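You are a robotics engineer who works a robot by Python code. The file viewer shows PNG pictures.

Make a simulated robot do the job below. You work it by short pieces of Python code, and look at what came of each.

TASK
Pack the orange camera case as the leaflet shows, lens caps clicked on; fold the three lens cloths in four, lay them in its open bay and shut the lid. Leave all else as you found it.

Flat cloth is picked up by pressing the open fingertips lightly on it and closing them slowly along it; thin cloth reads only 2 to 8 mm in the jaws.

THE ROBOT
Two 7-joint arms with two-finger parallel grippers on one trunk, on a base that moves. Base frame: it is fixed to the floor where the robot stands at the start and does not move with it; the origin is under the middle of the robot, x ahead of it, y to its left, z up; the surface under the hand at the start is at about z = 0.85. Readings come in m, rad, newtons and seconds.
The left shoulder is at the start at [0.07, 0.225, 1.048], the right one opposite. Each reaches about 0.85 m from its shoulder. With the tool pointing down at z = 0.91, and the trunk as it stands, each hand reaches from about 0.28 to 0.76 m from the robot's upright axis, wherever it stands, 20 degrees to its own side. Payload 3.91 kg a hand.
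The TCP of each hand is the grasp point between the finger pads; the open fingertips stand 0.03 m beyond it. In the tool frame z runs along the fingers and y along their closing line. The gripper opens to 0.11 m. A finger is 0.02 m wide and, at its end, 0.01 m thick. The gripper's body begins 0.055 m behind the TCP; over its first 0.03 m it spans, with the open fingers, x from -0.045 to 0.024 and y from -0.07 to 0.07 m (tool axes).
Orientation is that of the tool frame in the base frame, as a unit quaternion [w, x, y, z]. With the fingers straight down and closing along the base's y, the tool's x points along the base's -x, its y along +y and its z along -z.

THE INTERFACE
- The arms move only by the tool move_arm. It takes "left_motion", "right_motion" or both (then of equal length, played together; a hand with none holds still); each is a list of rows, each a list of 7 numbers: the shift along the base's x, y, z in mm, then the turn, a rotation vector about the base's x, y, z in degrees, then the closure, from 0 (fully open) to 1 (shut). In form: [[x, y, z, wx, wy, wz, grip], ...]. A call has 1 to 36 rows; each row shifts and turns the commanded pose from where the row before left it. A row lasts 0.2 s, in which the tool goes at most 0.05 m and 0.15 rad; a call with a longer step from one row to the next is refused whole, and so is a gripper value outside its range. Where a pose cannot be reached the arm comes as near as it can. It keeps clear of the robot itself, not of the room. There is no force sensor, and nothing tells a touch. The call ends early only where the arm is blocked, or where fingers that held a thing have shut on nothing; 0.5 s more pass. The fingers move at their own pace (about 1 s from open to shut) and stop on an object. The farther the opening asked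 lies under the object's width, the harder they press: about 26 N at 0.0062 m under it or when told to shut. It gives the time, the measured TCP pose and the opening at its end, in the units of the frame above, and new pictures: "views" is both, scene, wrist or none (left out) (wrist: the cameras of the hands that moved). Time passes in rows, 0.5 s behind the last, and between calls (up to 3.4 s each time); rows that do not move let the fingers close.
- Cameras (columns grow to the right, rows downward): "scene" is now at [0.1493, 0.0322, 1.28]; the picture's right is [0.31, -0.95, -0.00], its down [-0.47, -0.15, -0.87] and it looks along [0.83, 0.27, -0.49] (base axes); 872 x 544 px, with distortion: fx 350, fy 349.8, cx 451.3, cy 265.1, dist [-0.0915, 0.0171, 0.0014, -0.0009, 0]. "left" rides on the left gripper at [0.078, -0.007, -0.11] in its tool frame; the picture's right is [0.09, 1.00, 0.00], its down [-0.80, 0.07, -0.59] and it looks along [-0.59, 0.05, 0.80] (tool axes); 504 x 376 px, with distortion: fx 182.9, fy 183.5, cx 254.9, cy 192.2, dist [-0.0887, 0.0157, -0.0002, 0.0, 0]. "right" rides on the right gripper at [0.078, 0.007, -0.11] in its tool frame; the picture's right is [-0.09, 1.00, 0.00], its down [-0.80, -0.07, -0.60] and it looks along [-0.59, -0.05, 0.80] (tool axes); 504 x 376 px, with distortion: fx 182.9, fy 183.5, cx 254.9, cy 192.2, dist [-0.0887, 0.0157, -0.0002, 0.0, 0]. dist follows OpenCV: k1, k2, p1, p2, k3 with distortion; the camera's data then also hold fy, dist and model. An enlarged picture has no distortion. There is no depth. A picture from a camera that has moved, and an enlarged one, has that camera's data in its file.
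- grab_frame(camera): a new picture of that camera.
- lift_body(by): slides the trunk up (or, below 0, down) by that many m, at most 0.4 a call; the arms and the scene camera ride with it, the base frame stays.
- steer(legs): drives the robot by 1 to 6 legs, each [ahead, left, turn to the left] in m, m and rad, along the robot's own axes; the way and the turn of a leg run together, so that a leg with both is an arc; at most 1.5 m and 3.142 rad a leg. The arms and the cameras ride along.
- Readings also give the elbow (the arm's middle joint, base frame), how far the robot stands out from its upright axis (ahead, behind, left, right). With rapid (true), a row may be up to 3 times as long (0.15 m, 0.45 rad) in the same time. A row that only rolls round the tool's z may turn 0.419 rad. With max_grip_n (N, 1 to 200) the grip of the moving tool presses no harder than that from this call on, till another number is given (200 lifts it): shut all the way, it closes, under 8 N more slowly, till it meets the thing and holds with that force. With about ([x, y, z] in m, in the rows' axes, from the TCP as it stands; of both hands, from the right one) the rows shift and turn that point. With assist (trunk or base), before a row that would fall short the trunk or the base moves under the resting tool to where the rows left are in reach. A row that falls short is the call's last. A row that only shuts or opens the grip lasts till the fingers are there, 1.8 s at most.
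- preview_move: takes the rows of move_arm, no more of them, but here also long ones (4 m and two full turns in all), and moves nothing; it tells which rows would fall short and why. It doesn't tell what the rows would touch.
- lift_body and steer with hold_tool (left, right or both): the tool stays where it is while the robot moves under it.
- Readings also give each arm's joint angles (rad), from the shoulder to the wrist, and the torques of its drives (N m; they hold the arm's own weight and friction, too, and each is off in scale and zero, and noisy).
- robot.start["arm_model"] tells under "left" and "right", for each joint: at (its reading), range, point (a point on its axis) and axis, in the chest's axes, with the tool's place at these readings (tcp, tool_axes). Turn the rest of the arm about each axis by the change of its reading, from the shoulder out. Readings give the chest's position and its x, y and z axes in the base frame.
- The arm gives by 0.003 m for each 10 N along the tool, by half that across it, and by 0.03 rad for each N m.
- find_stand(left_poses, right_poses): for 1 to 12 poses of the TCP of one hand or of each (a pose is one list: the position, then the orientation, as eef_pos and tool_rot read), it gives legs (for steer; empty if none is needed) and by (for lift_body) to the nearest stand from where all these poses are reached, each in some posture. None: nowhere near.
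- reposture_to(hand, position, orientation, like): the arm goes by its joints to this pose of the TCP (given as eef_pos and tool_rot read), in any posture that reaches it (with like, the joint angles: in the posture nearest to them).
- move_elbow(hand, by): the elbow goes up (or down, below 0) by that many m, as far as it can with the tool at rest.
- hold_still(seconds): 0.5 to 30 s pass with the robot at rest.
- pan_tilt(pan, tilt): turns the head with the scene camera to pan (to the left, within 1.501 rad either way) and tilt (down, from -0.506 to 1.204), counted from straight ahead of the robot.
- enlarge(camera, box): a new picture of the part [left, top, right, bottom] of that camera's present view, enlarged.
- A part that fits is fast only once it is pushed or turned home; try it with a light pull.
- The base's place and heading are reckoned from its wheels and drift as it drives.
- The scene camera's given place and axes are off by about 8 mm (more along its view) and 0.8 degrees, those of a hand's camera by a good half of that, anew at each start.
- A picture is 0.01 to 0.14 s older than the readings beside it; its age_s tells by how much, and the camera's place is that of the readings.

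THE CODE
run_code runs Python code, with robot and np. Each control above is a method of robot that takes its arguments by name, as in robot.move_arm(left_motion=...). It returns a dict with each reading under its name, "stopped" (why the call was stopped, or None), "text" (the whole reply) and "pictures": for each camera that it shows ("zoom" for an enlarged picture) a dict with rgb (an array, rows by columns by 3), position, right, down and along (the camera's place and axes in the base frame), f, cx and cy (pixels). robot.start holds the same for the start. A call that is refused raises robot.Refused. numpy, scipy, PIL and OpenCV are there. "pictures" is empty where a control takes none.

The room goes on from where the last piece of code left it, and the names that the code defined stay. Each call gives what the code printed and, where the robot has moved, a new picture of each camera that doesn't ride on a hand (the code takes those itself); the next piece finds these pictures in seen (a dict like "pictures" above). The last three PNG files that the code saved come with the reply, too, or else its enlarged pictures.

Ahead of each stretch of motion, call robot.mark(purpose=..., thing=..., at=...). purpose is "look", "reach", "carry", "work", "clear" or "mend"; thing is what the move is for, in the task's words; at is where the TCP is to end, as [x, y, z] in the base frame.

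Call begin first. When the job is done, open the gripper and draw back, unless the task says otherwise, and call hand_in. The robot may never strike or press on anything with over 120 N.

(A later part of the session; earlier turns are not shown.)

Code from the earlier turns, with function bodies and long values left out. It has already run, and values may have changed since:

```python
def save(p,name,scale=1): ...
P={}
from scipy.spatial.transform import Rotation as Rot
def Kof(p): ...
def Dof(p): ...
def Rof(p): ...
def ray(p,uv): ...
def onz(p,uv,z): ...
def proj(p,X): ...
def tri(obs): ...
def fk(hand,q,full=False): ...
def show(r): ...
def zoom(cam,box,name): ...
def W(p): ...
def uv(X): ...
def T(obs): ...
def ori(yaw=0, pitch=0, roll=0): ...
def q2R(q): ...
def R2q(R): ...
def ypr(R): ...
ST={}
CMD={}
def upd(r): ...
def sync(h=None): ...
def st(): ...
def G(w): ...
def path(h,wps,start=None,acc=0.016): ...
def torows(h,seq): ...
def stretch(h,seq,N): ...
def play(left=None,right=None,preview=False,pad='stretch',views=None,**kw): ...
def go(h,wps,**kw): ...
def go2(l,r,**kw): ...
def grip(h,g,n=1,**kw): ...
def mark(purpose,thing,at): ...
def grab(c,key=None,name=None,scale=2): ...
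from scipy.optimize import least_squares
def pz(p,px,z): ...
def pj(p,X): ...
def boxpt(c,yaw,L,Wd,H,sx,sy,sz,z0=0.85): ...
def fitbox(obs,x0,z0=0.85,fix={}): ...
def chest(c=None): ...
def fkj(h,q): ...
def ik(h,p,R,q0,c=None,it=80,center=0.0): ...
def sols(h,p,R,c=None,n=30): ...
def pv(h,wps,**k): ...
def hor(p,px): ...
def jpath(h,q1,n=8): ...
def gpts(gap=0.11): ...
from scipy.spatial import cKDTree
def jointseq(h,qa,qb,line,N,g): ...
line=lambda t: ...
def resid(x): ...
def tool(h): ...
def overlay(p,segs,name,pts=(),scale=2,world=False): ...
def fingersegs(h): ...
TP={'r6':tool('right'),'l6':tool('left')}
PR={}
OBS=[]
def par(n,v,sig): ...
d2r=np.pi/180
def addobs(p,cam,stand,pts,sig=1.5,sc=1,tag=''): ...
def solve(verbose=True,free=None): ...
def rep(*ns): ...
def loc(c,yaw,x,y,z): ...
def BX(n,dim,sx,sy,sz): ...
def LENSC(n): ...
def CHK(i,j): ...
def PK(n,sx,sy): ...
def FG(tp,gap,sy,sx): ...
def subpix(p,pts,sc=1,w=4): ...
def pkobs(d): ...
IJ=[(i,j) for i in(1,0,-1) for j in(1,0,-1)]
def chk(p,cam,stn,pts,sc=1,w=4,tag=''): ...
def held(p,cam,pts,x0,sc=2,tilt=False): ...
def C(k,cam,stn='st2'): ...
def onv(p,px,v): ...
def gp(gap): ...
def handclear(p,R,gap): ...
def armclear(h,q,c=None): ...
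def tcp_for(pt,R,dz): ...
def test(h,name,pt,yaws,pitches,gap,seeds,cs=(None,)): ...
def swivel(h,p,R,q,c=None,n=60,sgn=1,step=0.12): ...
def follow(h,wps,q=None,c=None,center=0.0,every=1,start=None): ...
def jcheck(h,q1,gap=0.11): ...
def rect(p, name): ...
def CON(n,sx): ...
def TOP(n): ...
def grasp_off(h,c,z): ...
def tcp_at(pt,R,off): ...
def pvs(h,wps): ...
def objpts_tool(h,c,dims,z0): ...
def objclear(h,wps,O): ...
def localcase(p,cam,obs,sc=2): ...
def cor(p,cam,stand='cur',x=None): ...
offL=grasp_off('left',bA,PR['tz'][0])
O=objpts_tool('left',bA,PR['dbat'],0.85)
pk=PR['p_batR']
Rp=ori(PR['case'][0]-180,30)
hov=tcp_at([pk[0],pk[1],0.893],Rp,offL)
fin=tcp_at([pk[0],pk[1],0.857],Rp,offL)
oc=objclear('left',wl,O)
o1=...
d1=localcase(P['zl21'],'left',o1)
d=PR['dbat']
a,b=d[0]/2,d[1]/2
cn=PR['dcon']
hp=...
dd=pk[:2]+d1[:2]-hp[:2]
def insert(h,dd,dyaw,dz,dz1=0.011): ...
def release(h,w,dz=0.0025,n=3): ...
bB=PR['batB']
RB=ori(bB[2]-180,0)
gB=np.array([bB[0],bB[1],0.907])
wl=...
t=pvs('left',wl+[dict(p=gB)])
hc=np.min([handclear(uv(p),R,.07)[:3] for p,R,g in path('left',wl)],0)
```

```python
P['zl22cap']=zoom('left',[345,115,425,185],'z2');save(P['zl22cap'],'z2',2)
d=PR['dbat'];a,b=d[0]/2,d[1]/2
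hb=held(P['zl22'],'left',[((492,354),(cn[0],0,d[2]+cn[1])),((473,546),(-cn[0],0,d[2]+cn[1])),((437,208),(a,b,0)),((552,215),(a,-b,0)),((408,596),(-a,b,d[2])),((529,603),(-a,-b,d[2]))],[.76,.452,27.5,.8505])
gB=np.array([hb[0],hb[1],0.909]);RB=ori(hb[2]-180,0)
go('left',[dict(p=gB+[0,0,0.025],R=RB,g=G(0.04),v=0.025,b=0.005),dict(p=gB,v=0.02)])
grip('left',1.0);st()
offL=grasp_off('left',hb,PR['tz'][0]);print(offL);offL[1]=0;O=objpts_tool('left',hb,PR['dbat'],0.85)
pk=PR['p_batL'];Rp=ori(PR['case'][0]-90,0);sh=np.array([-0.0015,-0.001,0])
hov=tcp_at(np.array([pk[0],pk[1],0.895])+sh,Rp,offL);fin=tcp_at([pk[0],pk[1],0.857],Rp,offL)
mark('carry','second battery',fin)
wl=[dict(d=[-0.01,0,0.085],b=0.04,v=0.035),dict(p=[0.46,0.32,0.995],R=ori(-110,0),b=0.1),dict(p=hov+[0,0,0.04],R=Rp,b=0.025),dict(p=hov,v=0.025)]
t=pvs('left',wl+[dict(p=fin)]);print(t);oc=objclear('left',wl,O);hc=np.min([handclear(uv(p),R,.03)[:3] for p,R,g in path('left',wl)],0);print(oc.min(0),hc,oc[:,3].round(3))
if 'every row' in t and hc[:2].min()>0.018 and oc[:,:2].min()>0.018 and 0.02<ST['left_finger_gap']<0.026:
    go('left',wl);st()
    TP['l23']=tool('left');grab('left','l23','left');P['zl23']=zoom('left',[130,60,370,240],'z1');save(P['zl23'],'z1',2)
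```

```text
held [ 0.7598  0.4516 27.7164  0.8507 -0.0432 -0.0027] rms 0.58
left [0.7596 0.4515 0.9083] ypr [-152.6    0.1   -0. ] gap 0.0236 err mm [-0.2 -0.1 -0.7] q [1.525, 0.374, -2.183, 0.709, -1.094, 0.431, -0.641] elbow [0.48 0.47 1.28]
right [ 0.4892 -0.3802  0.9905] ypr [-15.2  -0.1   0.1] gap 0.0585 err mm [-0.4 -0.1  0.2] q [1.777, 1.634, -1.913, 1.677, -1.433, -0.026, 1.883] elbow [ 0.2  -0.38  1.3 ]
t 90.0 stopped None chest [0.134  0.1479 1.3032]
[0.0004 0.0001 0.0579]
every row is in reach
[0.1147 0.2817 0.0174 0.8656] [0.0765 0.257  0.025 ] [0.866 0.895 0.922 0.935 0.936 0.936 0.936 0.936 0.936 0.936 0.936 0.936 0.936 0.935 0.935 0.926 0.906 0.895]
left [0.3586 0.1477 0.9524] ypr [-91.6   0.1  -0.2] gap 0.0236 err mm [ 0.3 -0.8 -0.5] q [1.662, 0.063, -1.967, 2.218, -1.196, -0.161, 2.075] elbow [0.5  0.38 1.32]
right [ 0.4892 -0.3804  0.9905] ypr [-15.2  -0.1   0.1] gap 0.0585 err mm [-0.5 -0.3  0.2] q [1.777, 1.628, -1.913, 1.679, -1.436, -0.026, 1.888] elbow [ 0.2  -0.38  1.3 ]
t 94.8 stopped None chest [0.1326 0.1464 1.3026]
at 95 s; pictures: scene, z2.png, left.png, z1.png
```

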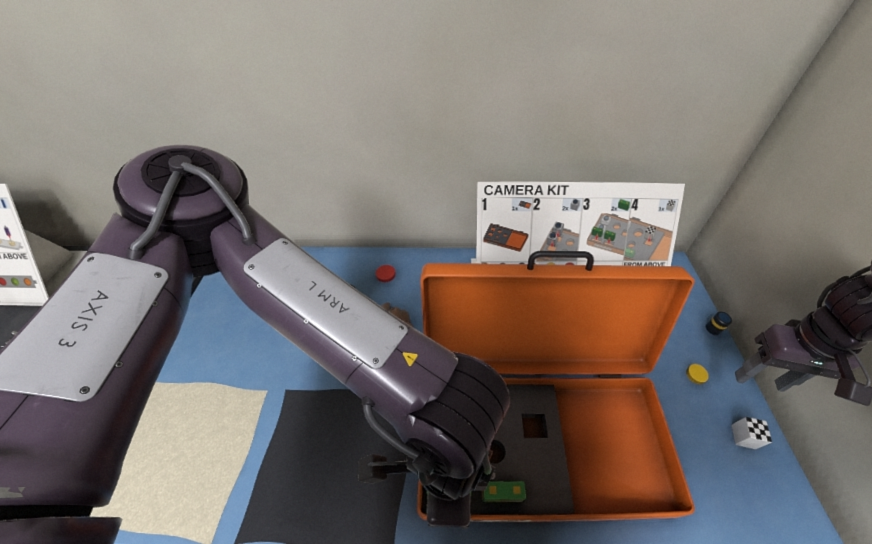

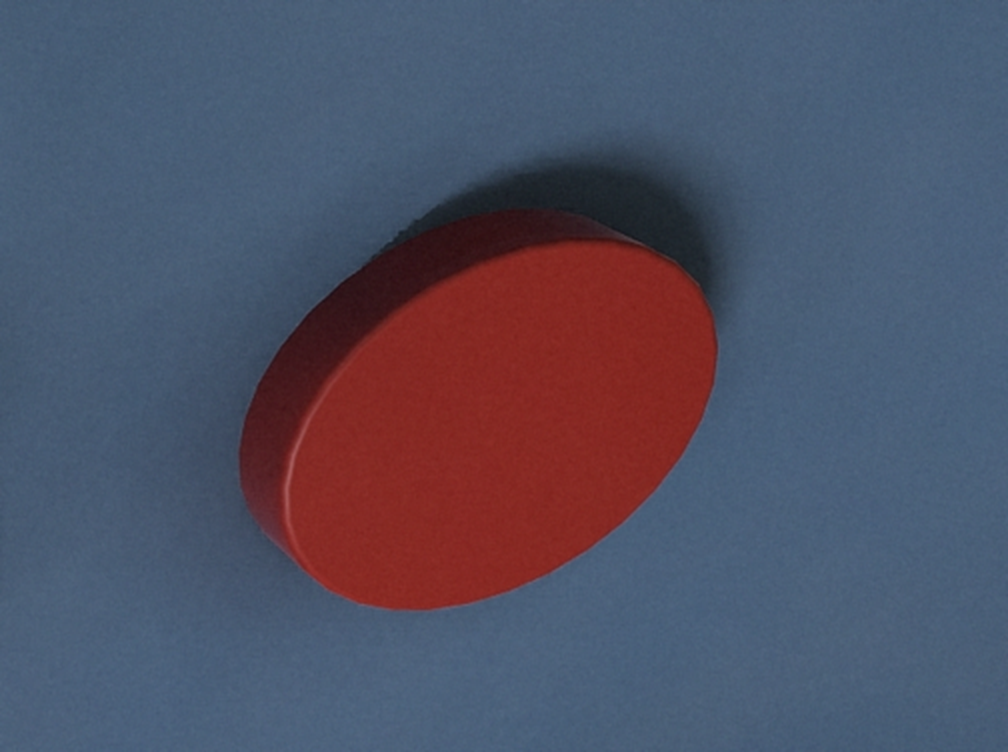

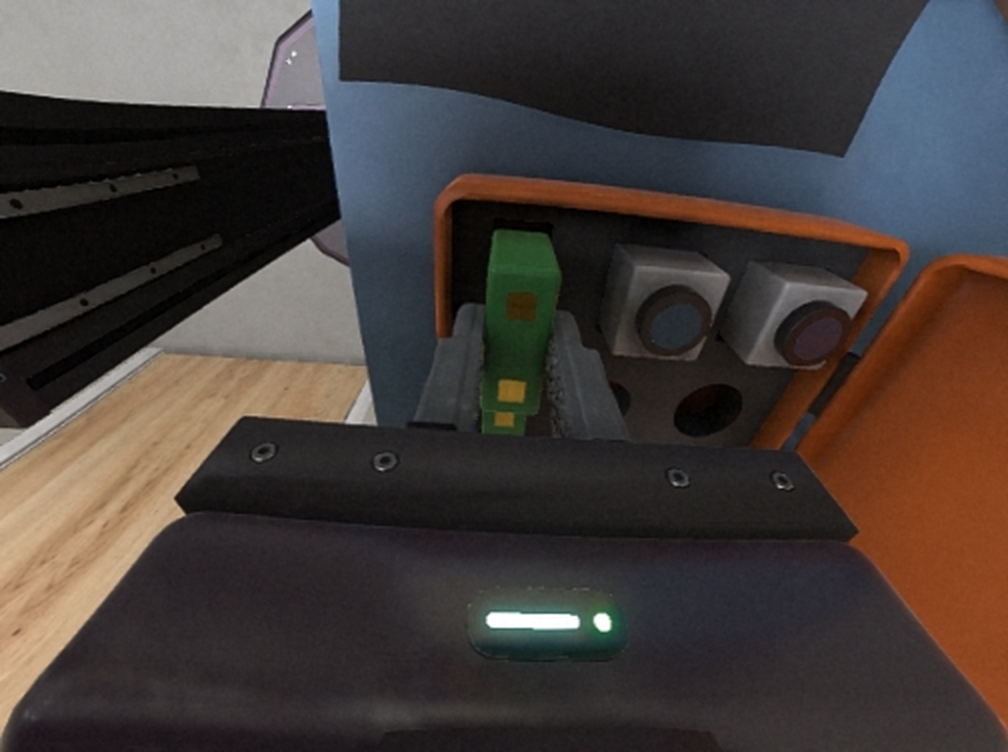

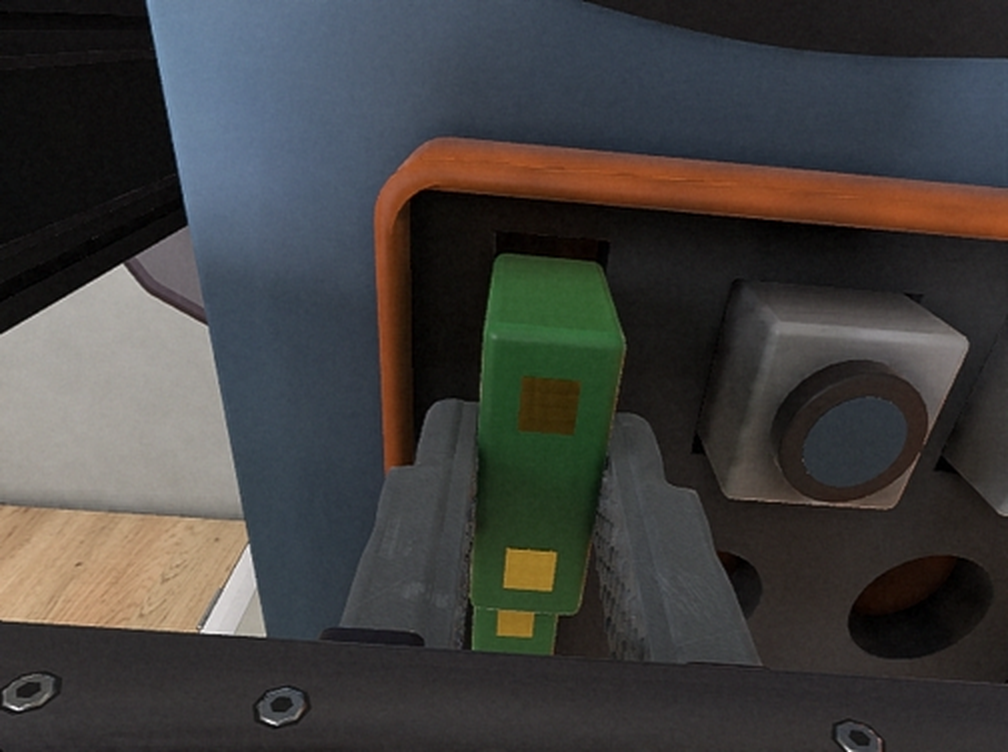

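```python
o1=pkobs(dict(batL=[(610,241),None,None,(496,231)],camF=[(924,293),None,(692,453),None],camB=[None,None,(934,470),None]))
d1=localcase(P['zl23'],'left',o1)
hp=held(P['zl23'],'left',[((495,252),(a,b,0)),((600,261),(a,-b,0)),((549,405),(cn[0],0,d[2]+cn[1])),((530,570),(-cn[0],0,d[2]+cn[1]))],[.358,.148,88.7,.8945],tilt=True)
print(uv(TP['l23'][0]+TP['l23'][1].apply(offL)))
dd=pk[:2]+d1[:2]-hp[:2];dy=PR['case'][0]+90-hp[2];print('move',dd*1000,'yaw',dy)
if np.abs(dd).max()<0.003:
    insert('left',dd,0.5*dy,0.895-0.856)
    print(uv(tool('left')[0]+tool('left')[1].apply(offL)))
    save(zoom('left',[130,60,370,240],'z1'),'z1',2)
```

```text
case shift mm [ 0.3 -2.6  0.1] rms 0.47
held [ 0.3583  0.1483 88.3066  0.8945  0.1808  0.5525] rms 0.08
[0.3584 0.1479 0.8945]
move [ 1.7665 -1.0616] yaw 0.37571749272623833
left [0.36   0.1469 0.9169] ypr [-91.1   0.1  -0.2] gap 0.0236 err mm [-0.  -0.5  3. ] q [1.587, 0.042, -2.051, 2.14, -1.147, -0.239, 2.021] elbow [0.5  0.37 1.3 ]
right [ 0.4887 -0.3801  0.9908] ypr [-15.2  -0.1   0.1] gap 0.0585 err mm [-0.9  0.   0.5] q [1.777, 1.628, -1.913, 1.677, -1.435, -0.026, 1.888] elbow [ 0.2  -0.38  1.3 ]
t 96.0 stopped None chest [0.1319 0.1467 1.3029]
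[0.3598 0.1471 0.859 ]
at 96 s; pictures: scene, z1.png
```

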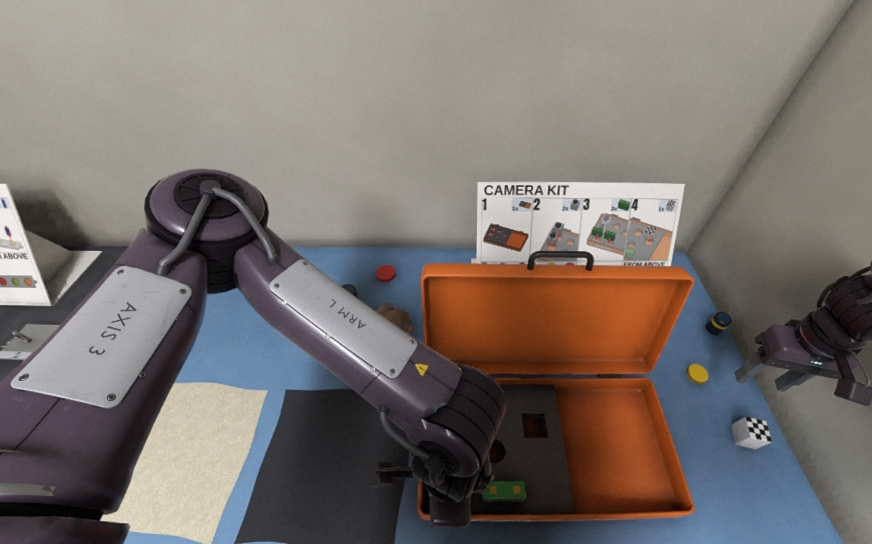

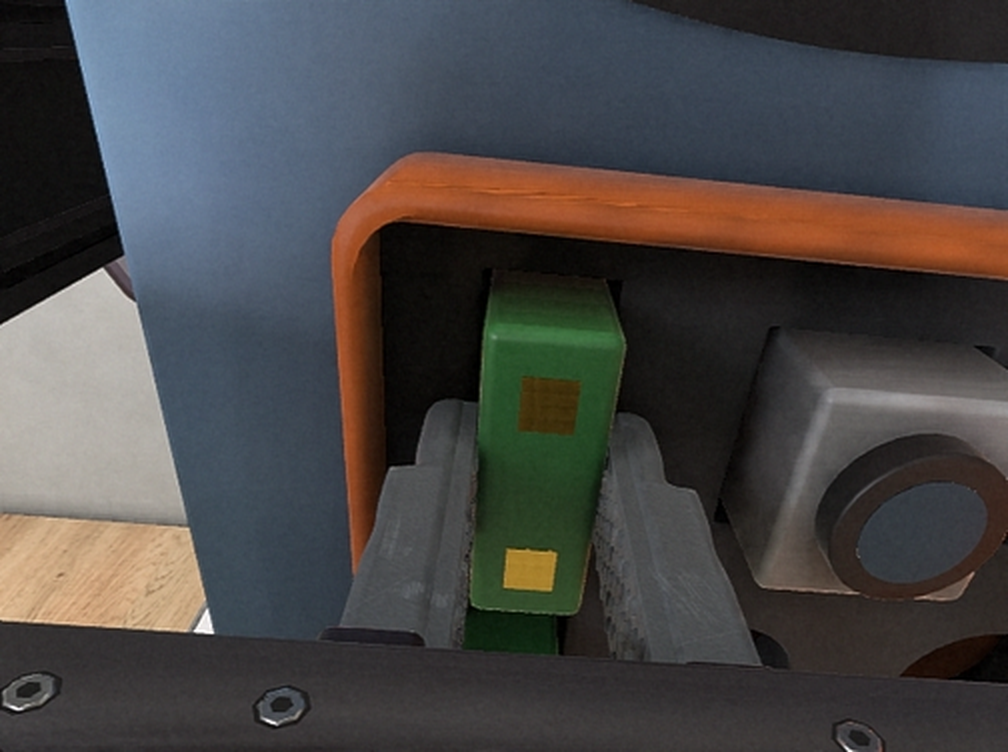

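```python
lidpts=np.array([[0.545+(0.602-0.545)*t+d*0.033,v,0.903+(1.118-0.903)*t-d*0.009] for t in np.linspace(0,1,44) for d in(0,.28,.56,.85,1) for v in np.linspace(-.228,.196,85) if d>.8 or t<.03 or t>.97 or v<-.222 or v>.19]+[[0.624,v,1.138] for v in np.linspace(-.065,.035,21)]);lidT=cKDTree(lidpts)
mark('clear','second battery',[0.38,0.17,0.99]);release('left',0.031)
rl=PR['rlens'];cu=PR['cube'];RL=ori(-100)
mark('reach','chequered cube and red lens',[cu[0],cu[1],0.908])
wl=[dict(d=[0.0,0,0.075],b=0.035,v=0.035),dict(p=[0.47,0.31,1.0],b=0.1),dict(p=[rl[0]-0.02,rl[1],1.0],R=RL,g=G(0.066),b=0.03),dict(p=[rl[0],rl[1],0.972],v=0.025)]
wr=[dict(p=[cu[0]+0.005,cu[1],0.975],R=ori(cu[2]),g=G(0.056),b=0.02),dict(p=[cu[0],cu[1],0.95],v=0.025)]
t=pvs('left',wl+[dict(d=[0,0,-.055])]);t2=pvs('right',wr+[dict(d=[0,0,-.045])]);hc=np.min([handclear(uv(p),R,.06)[:3] for p,R,g in path('left',wl)],0);print(t,t2,hc)
if 'every row' in t and 'every row' in t2 and hc[:2].min()>0.018:
    go2(wl,wr);st()
    TP['l24']=tool('left');P['zl24']=zoom('left',[170,80,350,215],'z1');save(P['zl24'],'z1',2)
    TP['r24']=tool('right');P['zr24']=zoom('right',[170,80,350,215],'z2');save(P['zr24'],'z2',2)
    P['z24pk']=zoom('scene',[415,375,595,520],'z3')
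```

```text
every row is in reach every row is in reach [0.0645 0.2176 0.0039]
left [0.7296 0.3718 0.9713] ypr [-99.9   0.2  -0. ] gap 0.0657 err mm [-0.5 -0.2 -0.7] q [1.758, 0.419, -2.215, 1.15, -1.103, 0.379, 0.592] elbow [0.48 0.48 1.34]
right [ 0.4287 -0.3943  0.9505] ypr [-15.2  -0.1   0.1] gap 0.0555 err mm [-0.5 -0.3  0.5] q [1.651, 1.803, -1.918, 1.765, -1.307, -0.068, 1.792] elbow [ 0.15 -0.37  1.29]
t 100.8 stopped None chest [0.1335 0.1476 1.303 ]
at 101 s; pictures: scene, z1.png, z2.png, z3.png
```

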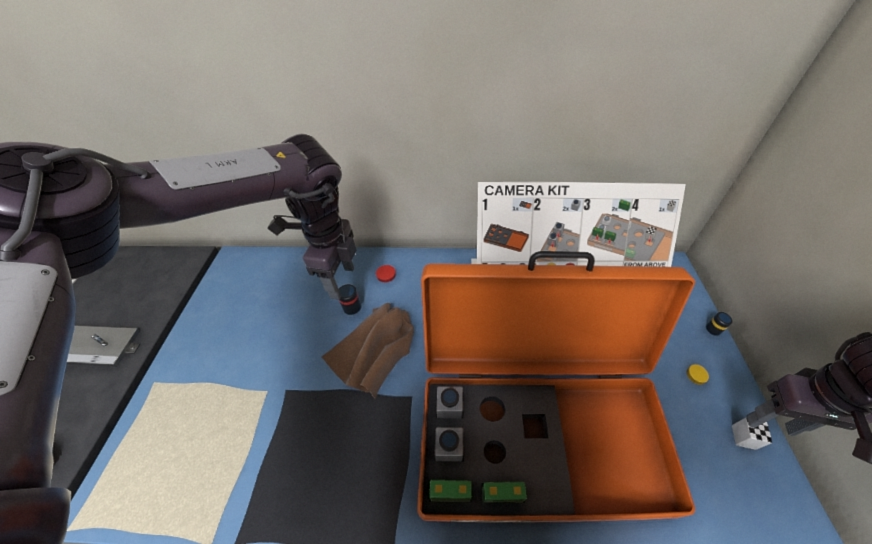

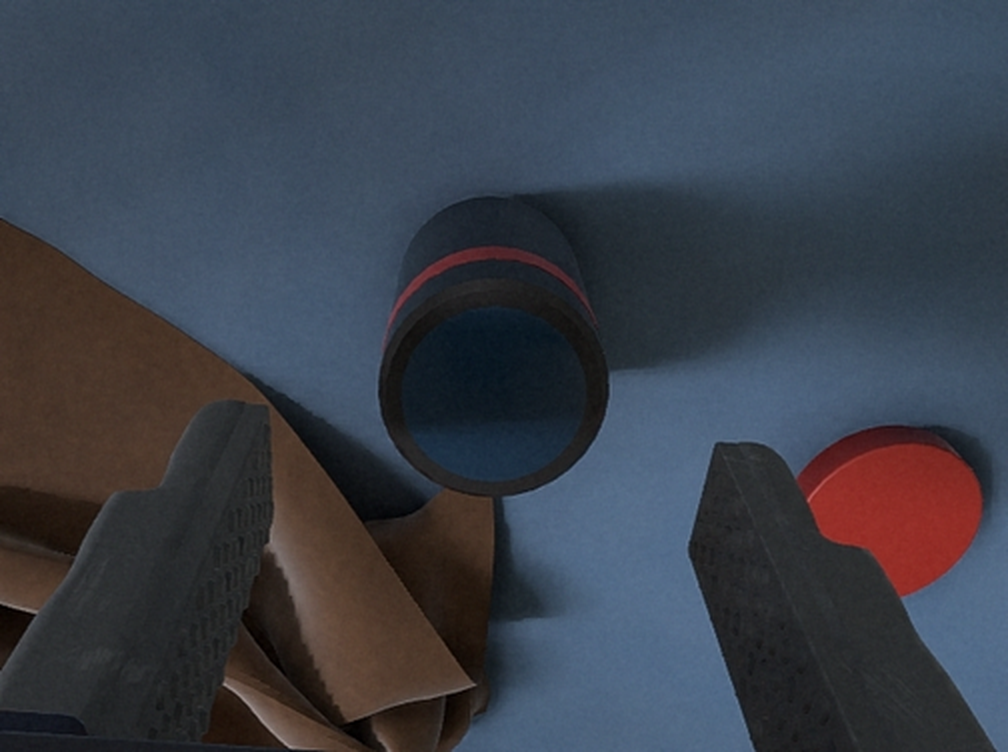

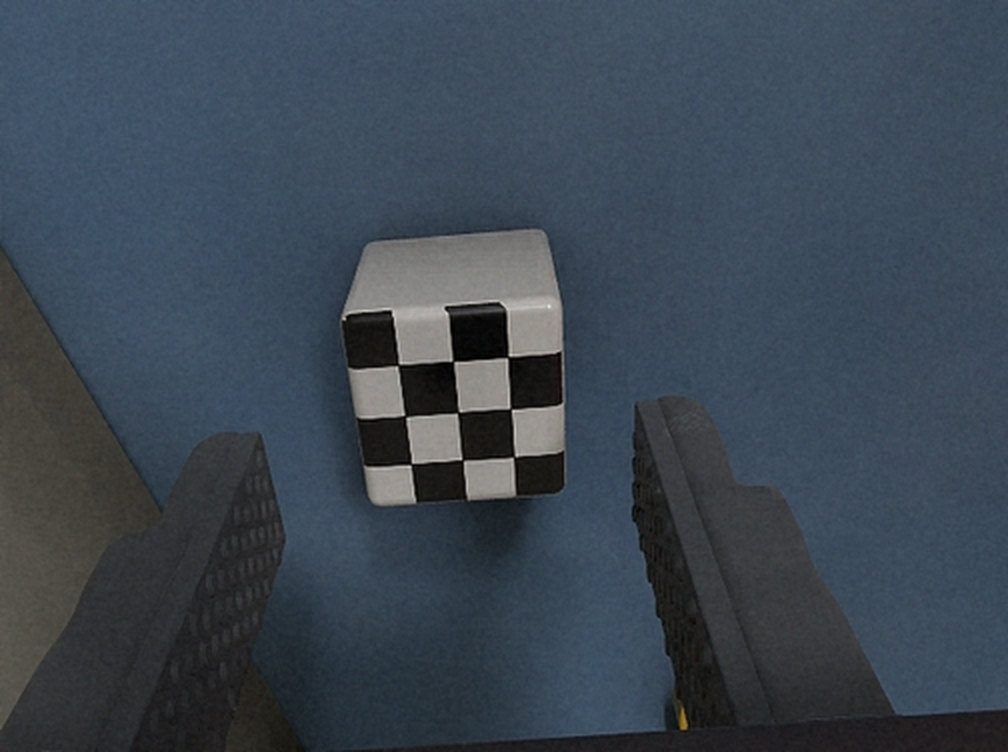

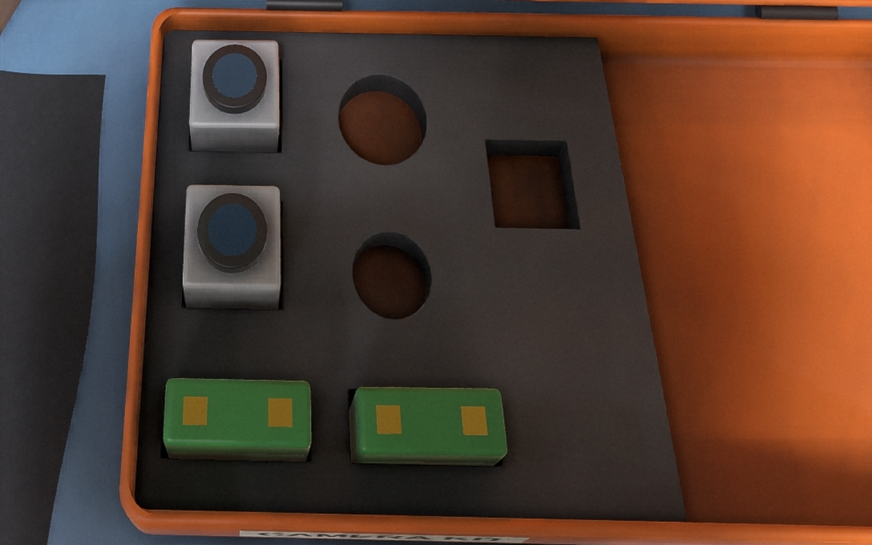

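```python
from scipy.ndimage import map_coordinates,gaussian_filter
def edgepts(q,c,r,z,angs,win=5,sm=1.0):
    im=gaussian_filter(q['rgb'].astype(float),(sm,sm,0));out=[]
    for a in angs:
        e=np.array([np.cos(a*d2r),np.sin(a*d2r),0]);X=np.array([c[0],c[1],z])+r*e;tn=np.array([-e[1],e[0],0])
        p0,p1=pj(q,[X,X+tn*1e-3]);t=(p1-p0)/np.linalg.norm(p1-p0);n=np.array([t[1],-t[0]]);ss=np.arange(-win,win+.01,.25)
        if not(win+2<p0[0]<im.shape[1]-win-2 and win+2<p0[1]<im.shape[0]-win-2): continue
        pr=np.mean([[map_coordinates(im[...,k],[p0[1]+ss*n[1]+u_*t[1],p0[0]+ss*n[0]+u_*t[0]],order=1) for k in range(3)] for u_ in(-1,0,1)],0)
        g=np.linalg.norm(np.gradient(pr,axis=1),axis=0);i=np.argmax(g)
        if 0<i<len(ss)-1: out.append(p0+ss[i]*n)
    return np.array(out)
def circres(q,px,c,r,z):
    X=np.array([pz(q,p,z) for p in px]);return np.hypot(X[:,0]-c[0],X[:,1]-c[1])-r
def fitcirc(q,c,r,z,angs=np.arange(0,360,10),win=(6,3),fixr=False,name=None):
    x=np.array([c[0],c[1],r])
    for w in win:
        px=edgepts(q,x,x[2],z,angs,w);X=np.array([pz(q,p,z) for p in px])
        rr=least_squares(lambda y:np.hypot(X[:,0]-y[0],X[:,1]-y[1])-(r if fixr else y[2]),x,loss='cauchy',f_scale=0.0003,x_scale=.001);x=rr.x
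    print('circle',x,'n',len(px),'med res mm %.2f'%(np.median(np.abs(rr.fun))*1000));return x
def ring(c,r,z): return [[c[0]+r*np.cos(a),c[1]+r*np.sin(a),z] for a in np.linspace(0,2*np.pi,49)]
q=cor(P['z24pk'],'scene');d1=localcase(P['z24pk'],'scene',pkobs(dict(cube=[(485,139),(567,141),(580,229),(495,227)],camF=[None,None,(282,309),(181,307)],camB=[None,None,(281,152),(188,151)])),sc=1)
fz=PR['case'][1]
pR=fitcirc(q,pz(q,(383,120),fz),.023,fz);pY=fitcirc(q,pz(q,(392,275),fz),.02,fz);pR[:2]-=d1[:2];pY[:2]-=d1[:2];print(pR,pY)
overlay(q,[ring(pR+[*d1[:2],0],pR[2],fz),ring(pY+[*d1[:2],0],pY[2],fz)],'z3',scale=1)
q=cor(P['zl24'],'left');zt=PR['tz'][0]+PR['rlens'][2];print(zt)
g=fitcirc(q,pz(q,(247,198),zt),.017,zt);o=fitcirc(q,g,.021,zt-.001,np.arange(-190,-10,10));b_=fitcirc(q,g,o[2],.8505,np.arange(40,125,5),fixr=True)
overlay(q,[ring(g,g[2],zt),ring(o,o[2],zt-.001),ring(g,o[2],.8505)],'z1')
q=cor(P['zl22cap'],'left');cc=fitcirc(q,pz(q,(251,213),.862),.023,.862,win=(12,5,3));cb=fitcirc(q,cc,cc[2],.8505,np.arange(40,160,5),fixr=True,win=(12,5,3));overlay(q,[ring(cc,cc[2],.862),ring(cc,cc[2],.8505)],'z2')
dc=PR['dcube'];px=subpix(P['zr24'],[(515,456),(464,460),(411,464),(511,409),(458,413),(405,416),(509,357),(454,361),(399,364)],2)
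hc_=held(P['zr24'],'right',[(p,(i*dc[3],j*dc[3],dc[2])) for p,(i,j) in zip(px,IJ)],[.429,-.394,-15,.8505],sc=1)
```

```text
case shift mm [0.8 0.4 0.5] rms 0.41
circle [0.491  0.0745 0.0226] n 36 med res mm 0.11
circle [0.4188 0.0762 0.0186] n 36 med res mm 0.03
[0.4902 0.074  0.0226] [0.4181 0.0758 0.0186]
0.9100744869281518
circle [0.7307 0.3705 0.0167] n 36 med res mm 0.04
circle [0.7307 0.3707 0.0208] n 18 med res mm 0.01
circle [0.7305 0.3705 0.0208] n 15 med res mm 0.04
circle [0.8272 0.307  0.0233] n 36 med res mm 0.07
circle [0.8274 0.3064 0.0233] n 23 med res mm 0.07
held [  0.4301  -0.3937 -15.3817   0.8495   0.0184   0.0066] rms 0.20
at 101 s; pictures: z3.png, z1.png, z2.png
```

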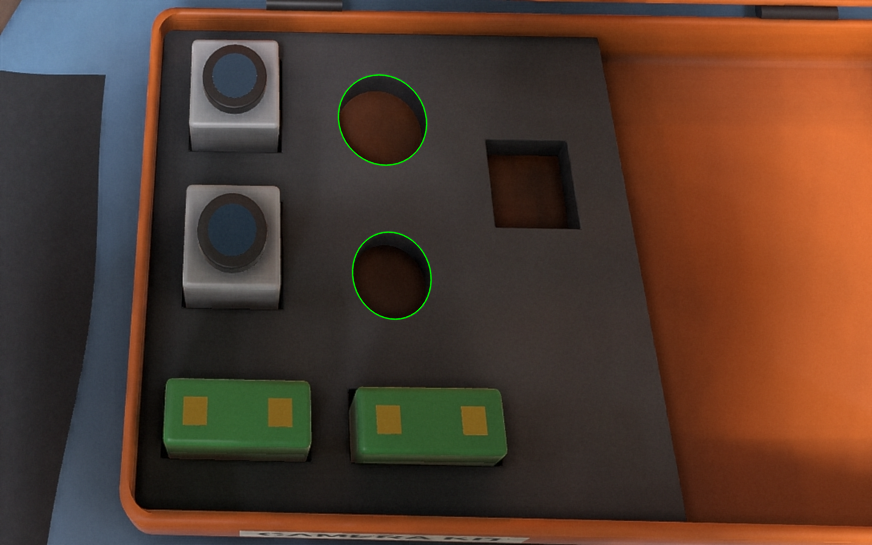

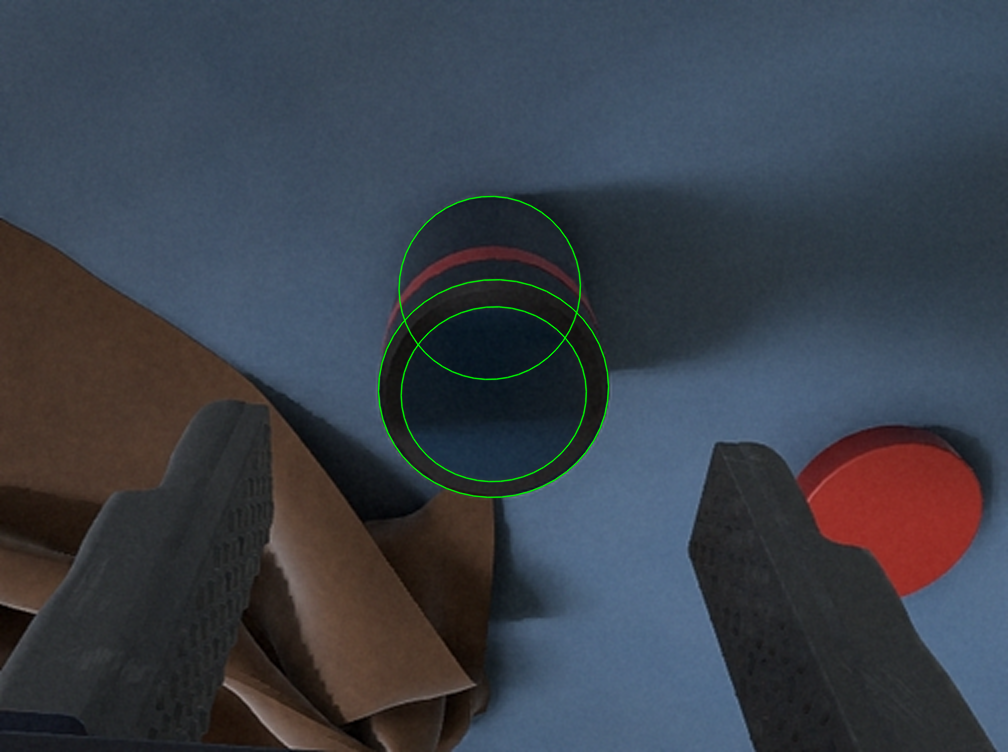

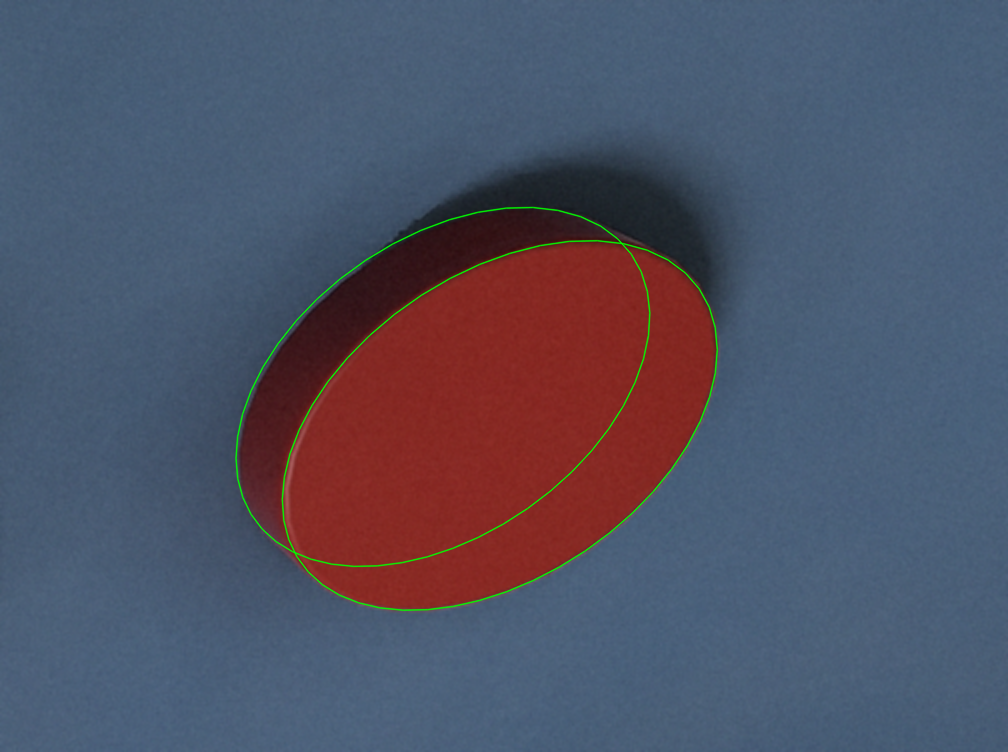

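```python
rlp=np.array([.7306,.3705]);rcap=np.array([.8273,.3067])
gl=[rlp[0],rlp[1],0.919];gr=[hc_[0],hc_[1],0.908]
go2([dict(p=[gl[0],gl[1],.95],g=G(0.06),v=.025,b=.005),dict(p=gl,v=0.02)],[dict(p=[gr[0],gr[1],.935],R=ori(hc_[2]),g=G(0.054),v=.025,b=.005),dict(p=gr,v=0.02)])
play(left=[(CMD['left'][0],CMD['left'][1],1.)],right=[(CMD['right'][0],CMD['right'][1],1.)]);st()
offL=grasp_off('left',rlp,.8503);offR=grasp_off('right',hc_,.8503);print(offL,offR);offL[1]=0;offR[1]=0
pk=PR['p_cube'];Rp=ori(PR['case'][0])
hov=tcp_at([pk[0],pk[1],0.895],Rp,offR);fin=tcp_at([pk[0],pk[1],0.858],Rp,offR)
mark('carry','chequered cube',fin)
wr=[dict(d=[0,0.01,0.075],b=0.035,v=.035),dict(p=[0.45,-0.15,0.985],R=Rp,b=0.06),dict(p=hov+[0,0,0.032],b=0.025),dict(p=hov,v=0.025)]
wl=[dict(d=[0,0,0.075],b=0.035,v=.035),dict(p=[0.52,0.35,1.0],R=ori(-90))]
t=pvs('left',wl);t2=pvs('right',wr+[dict(p=fin)]);hc=np.min([handclear(uv(p),R,.04) for p,R,g in path('right',wr)],0);print(t,t2,hc)
if 'every row' in t and 'every row' in t2 and hc[:2].min()>0.018 and 0.035<ST['right_finger_gap']<0.04 and 0.038<ST['left_finger_gap']<0.044:
    go2(wl,wr);st()
    TP['r25']=tool('right');P['zr25']=zoom('right',[150,50,400,237],'z1');save(P['zr25'],'z1',2)
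```

```text
left [0.731 0.37  0.918] ypr [-99.9  -0.   -0.2] gap 0.041 err mm [ 0.4 -0.5 -1. ] q [1.637, 0.374, -2.222, 1.051, -1.033, 0.351, 0.579] elbow [0.48 0.47 1.31]
right [ 0.4291 -0.3945  0.9085] ypr [-15.2   0.1  -0.1] gap 0.0372 err mm [-1.  -0.8  0.5] q [1.58, 1.747, -2.009, 1.716, -1.14, -0.065, 1.794] elbow [ 0.17 -0.37  1.29]
t 104.1 stopped None chest [0.1336 0.1477 1.303 ]
[ 0.0004 -0.0003  0.0677] [-0.0006  0.0011  0.0582]
every row is in reach every row is in reach [0.0793 0.2249 0.0542 0.0289]
left [0.5192 0.3497 1.    ] ypr [-90.1   0.4  -0.1] gap 0.041 err mm [-0.8 -0.3  0. ] q [1.892, 0.874, -2.086, 2.136, -1.234, 0.033, 1.21] elbow [0.4  0.59 1.36]
right [0.4568 0.0019 0.9541] ypr [-1.4  0.1 -0.1] gap 0.0372 err mm [-0.8 -0.6  0.9] q [1.41, 0.808, -1.726, 2.229, -1.422, -0.26, 3.009] elbow [ 0.42 -0.28  1.26]
t 108.1 stopped None chest [0.1336 0.1498 1.3026]
at 108 s; pictures: scene, z1.png
```

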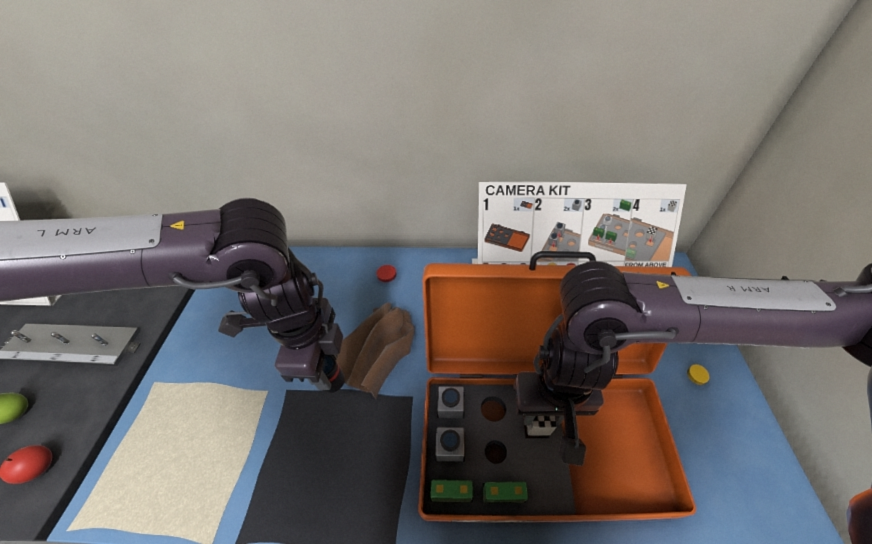

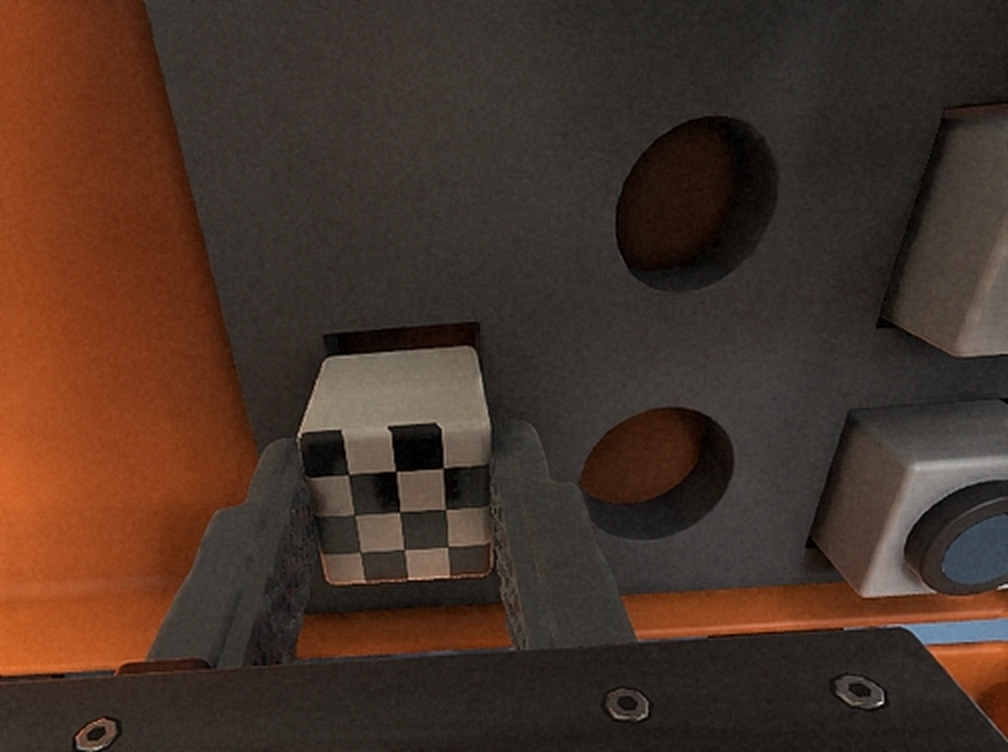

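```python
d1=localcase(P['zr25'],'right',pkobs(dict(cube=[None,None,(322,334),(481,321)],camF=[None,(876,329),None,None],camB=[None,(806,548),None,None])))
px=subpix(P['zr25'],[(447,548),(404,551),(360,554),(446,510),(401,513),(356,516),(444,469),(397,472),(351,475)],2)
a=.0186
hp=held(P['zr25'],'right',[(p,(i*dc[3],j*dc[3],dc[2])) for p,(i,j) in zip(px,IJ)]+[((162.7,178.2),(-a,-a,0)),((236.8,172.2),(-a,a,0))],[.458,.003,-1,.8955],sc=1,tilt=True)
print(uv(TP['r25'][0]+TP['r25'][1].apply(offR)))
q=cor(P['zr25'],'right');print(fitcirc(q,pY,pY[2],fz+d1[2])[:2]-d1[:2],fitcirc(q,pR,pR[2],fz+d1[2],np.arange(-60,220,10))[:2]-d1[:2])
dd=pk[:2]+d1[:2]-hp[:2];dy=PR['case'][0]-hp[2];print('move',dd*1000,'yaw',dy)
t=pvs('right',[dict(d=[dd[0],dd[1],-.011]),dict(d=[0,0,-.03])]);print(t)
if np.abs(dd).max()<0.003 and 'every' in t:
    insert('right',dd,0,0.895-0.8545)
    print(uv(tool('right')[0]+tool('right')[1].apply(offR)))
    save(zoom('right',[150,50,400,237],'z1'),'z1',2)
```

```text
case shift mm [ 0.9 -0.1 -0.4] rms 0.42
held [ 0.4583  0.0024 -1.6195  0.8944  0.1915  0.3607] rms 0.27
[0.4575 0.0018 0.8959]
circle [0.4187 0.0758 0.0186] n 36 med res mm 0.08
circle [0.4905 0.0739 0.0225] n 28 med res mm 0.05
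[0.4179 0.0759] [0.4896 0.074 ]
move [0.843  0.0222] yaw 0.3018202458037875
every row is in reach
left [0.5191 0.3497 0.9996] ypr [-90.1   0.4   0. ] gap 0.041 err mm [-0.9 -0.3 -0.4] q [1.89, 0.873, -2.086, 2.133, -1.232, 0.033, 1.208] elbow [0.4  0.59 1.36]
right [0.4574 0.002  0.9161] ypr [-1.4 -0.  -0.2] gap 0.0372 err mm [-1.1 -0.6  3.4] q [1.393, 0.778, -1.847, 2.152, -1.3, -0.328, 2.944] elbow [ 0.42 -0.27  1.26]
t 109.4 stopped None chest [0.1328 0.1499 1.3029]
[0.4579 0.0017 0.8579]
at 109 s; pictures: scene, z1.png
```

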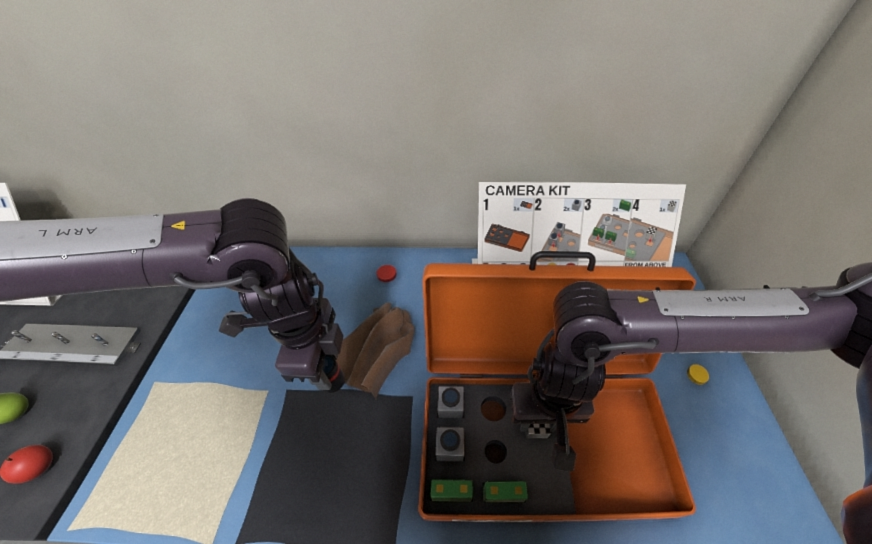

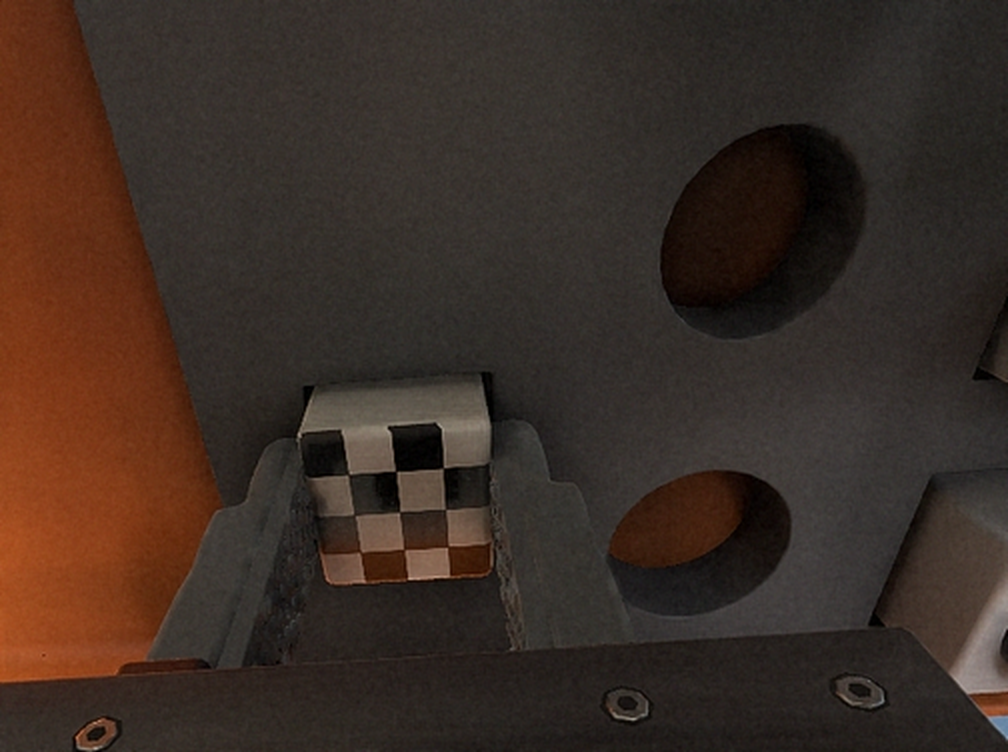

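```python
mark('clear','chequered cube',[0.46,-0.02,0.99]);release('right',0.047)
yl,e=T([(cor(P['s18'],'scene'),(724,317.5)),(cor(P['s3'],'scene','st1'),(644,286.5)),(cor(P['s0'],'scene','st0'),(674.5,313))]);print(yl,e)
print(pz(cor(P['s18'],'scene'),(724,317.5),.897),pz(cor(P['s18'],'scene'),(724,317.5),.89))
for yaw,pit in((-60,30),(-75,25),(-90,20),(90,-30)):
    R=ori(yaw,pit);g=tcp_for([yl[0],yl[1],0.888],R,0.017);print(yaw,pit,handclear(g,R,.052).round(3));sols('right',g,R,n=12)
    wr=[dict(d=[0,0,0.07],b=0.035,v=.035),dict(p=[0.46,-0.25,1.0],R=ori(yaw*.3,pit*.5),b=0.1),dict(p=g+[-0.02,0.035,0.07],R=R,g=G(0.054),b=.03),dict(p=g)]
    print('   ',pvs('right',wr),follow('right',wr,every=999).round(2))
```

```text
[ 0.6595 -0.4429  0.8987] [0.0015, 0.0024, 0.001]
[ 0.6623 -0.4451  0.897 ] [ 0.6667 -0.4519  0.89  ]
-60 30 [0.069 0.051 0.106 0.02 ]
   [ 0.24  0.74  0.12  1.25 -0.74 -1.14  1.59] margin 0.72 elbow [ 0.27 -0.28  1.09]
   [ 0.33  0.28  0.4   1.29  0.53 -1.22  0.07] margin 0.68 elbow [ 0.31 -0.17  1.04]
   [ 0.88 -0.08  1.13  1.19  0.95 -0.61 -1.06] margin 0.32 elbow [ 0.44 -0.07  1.12]
    [0.458 0.003 0.93 ] [ 1.42  0.78 -1.82  2.17 -1.33 -0.29  2.96] e0.000 m0.04 [ 0.42 -0.27  1.26]
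    every row is in reach [ 1.36  1.16 -1.85  1.22 -0.87 -0.4   2.67]
-75 25 [0.075 0.054 0.118 0.029]
   [ 0.43  0.37  0.25  1.14  0.66 -1.35  0.28] margin 0.66 elbow [ 0.33 -0.19  1.06]
   [ 0.36  0.61  0.21  1.15 -0.6  -1.36  1.54] margin 0.65 elbow [ 0.3  -0.25  1.08]
   [ 1.2  -0.02  1.53  1.04  0.98 -0.17 -1.14] margin 0.38 elbow [ 0.48 -0.09  1.19]
    [0.458 0.003 0.931] [ 1.42  0.78 -1.82  2.17 -1.33 -0.29  2.96] e0.000 m0.04 [ 0.42 -0.27  1.26]
    every row is in reach [ 1.31  1.04 -1.73  1.01 -1.06 -0.34  2.87]
-90 20 [0.081 0.06  0.143 0.039]
   [ 0.55  0.41  0.18  0.97  0.72 -1.44  0.48] margin 0.56 elbow [ 0.36 -0.2   1.08]
   [ 0.47  0.56  0.24  1.02 -0.52 -1.48  1.63] margin 0.53 elbow [ 0.33 -0.24  1.09]
   [ 1.35  0.12  1.78  0.86  1.    0.14 -1.01] margin 0.47 elbow [ 0.49 -0.13  1.23]
   [ 1.55  0.84 -2.29  0.85 -1.03  0.1  -3.  ] margin 0.00 elbow [ 0.41 -0.29  1.29]
    [0.458 0.003 0.93 ] [ 1.42  0.78 -1.82  2.17 -1.33 -0.29  2.96] e0.000 m0.04 [ 0.42 -0.27  1.26]
    right hand would fall short: row 16, 17 (row 16: joint 5, 7 at its end (1 is at the shoulder); short by 0.025 m and 0.122 rad [ 1.05  0.9  -1.07  0.7  -1.26 -0.59  2.79]
90 -30 [0.064 0.032 0.144 0.036]
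   [ 0.42  0.64  0.02  1.09 -0.5  -1.44 -1.34] margin 0.57 elbow [ 0.32 -0.26  1.09]
   [ 1.36 -0.02  1.85  1.03  0.76  0.23  2.07] margin 0.38 elbow [ 0.49 -0.09  1.23]
   [ 1.07  0.91 -1.23  0.83 -1.22 -0.69 -0.2 ] margin 0.25 elbow [ 0.38 -0.3   1.21]
    [0.458 0.003 0.93 ] [ 1.42  0.78 -1.82  2.17 -1.33 -0.29  2.96] e0.000 m0.04 [ 0.42 -0.27  1.26]
    every row is in reach [ 1.64  0.74 -2.56  0.96 -0.96  0.04  0.37]
at 110 s; pictures: scene
```

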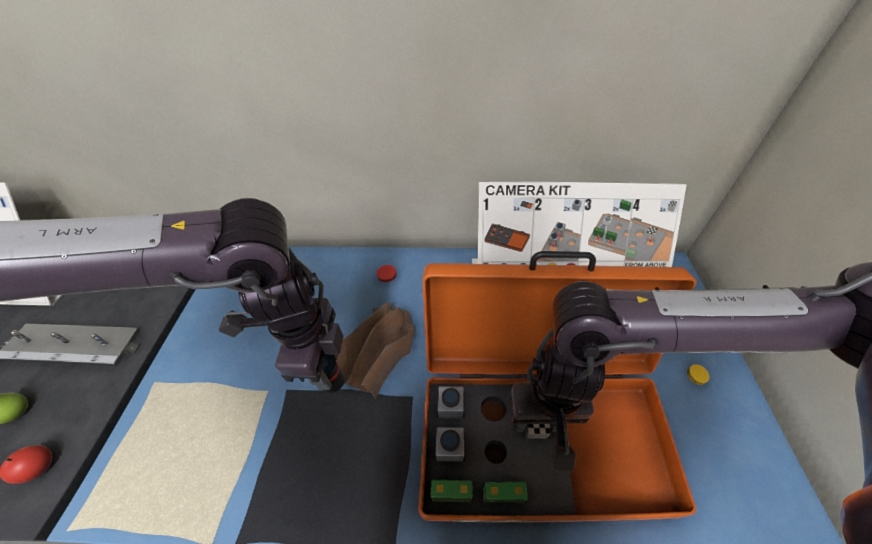

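```python
RY=ori(-72,25);gY=tcp_for([yl[0],yl[1],0.889],RY,0.017);preY=gY+[-0.012,0.03,0.052]
wr=[dict(d=[0,0,0.07],b=0.035,v=.035),dict(p=[0.46,-0.27,1.0],R=ori(-22,12),b=0.1),dict(p=preY+[-0.02,0.02,0.025],R=RY,g=G(0.056),b=.02),dict(p=preY,v=.025)]
Rp=ori(-80);hov=tcp_at([pR[0],pR[1]-0.0015,0.897],Rp,offL);fin=tcp_at([pR[0],pR[1],0.858],Rp,offL)
wl=[dict(p=[0.465,0.27,1.005],R=Rp,b=0.05),dict(p=[0.47,0.12,1.005],b=0.04),dict(p=hov+[0,0,0.03],b=0.02),dict(p=hov,v=0.025)]
t=pvs('left',wl+[dict(p=fin)]);t2=pvs('right',wr+[dict(p=gY)])
hc=np.min([handclear(uv(p),R,.05) for p,R,g in path('left',wl+[dict(p=fin)])],0);hr=np.min([handclear(uv(p),R,.056) for p,R,g in path('right',wr+[dict(p=gY)])],0);print(t,t2,hc,hr)
sl=stretch('left',path('left',wl),len(path('right',wr)));print('hands apart',min(np.linalg.norm(a[0]-b[0]) for a,b in zip(sl,path('right',wr))))
```

```text
left hand would fall short: row 9 (row 9: the arm would meet the other arm; short by 0.02 m and 0.0 rad every row is in reach [0.0177 0.1603 0.0152 0.5159] [0.0111 0.053  0.066  0.0256]
hands apart 0.33670160000707594
at 110 s; pictures: scene
```

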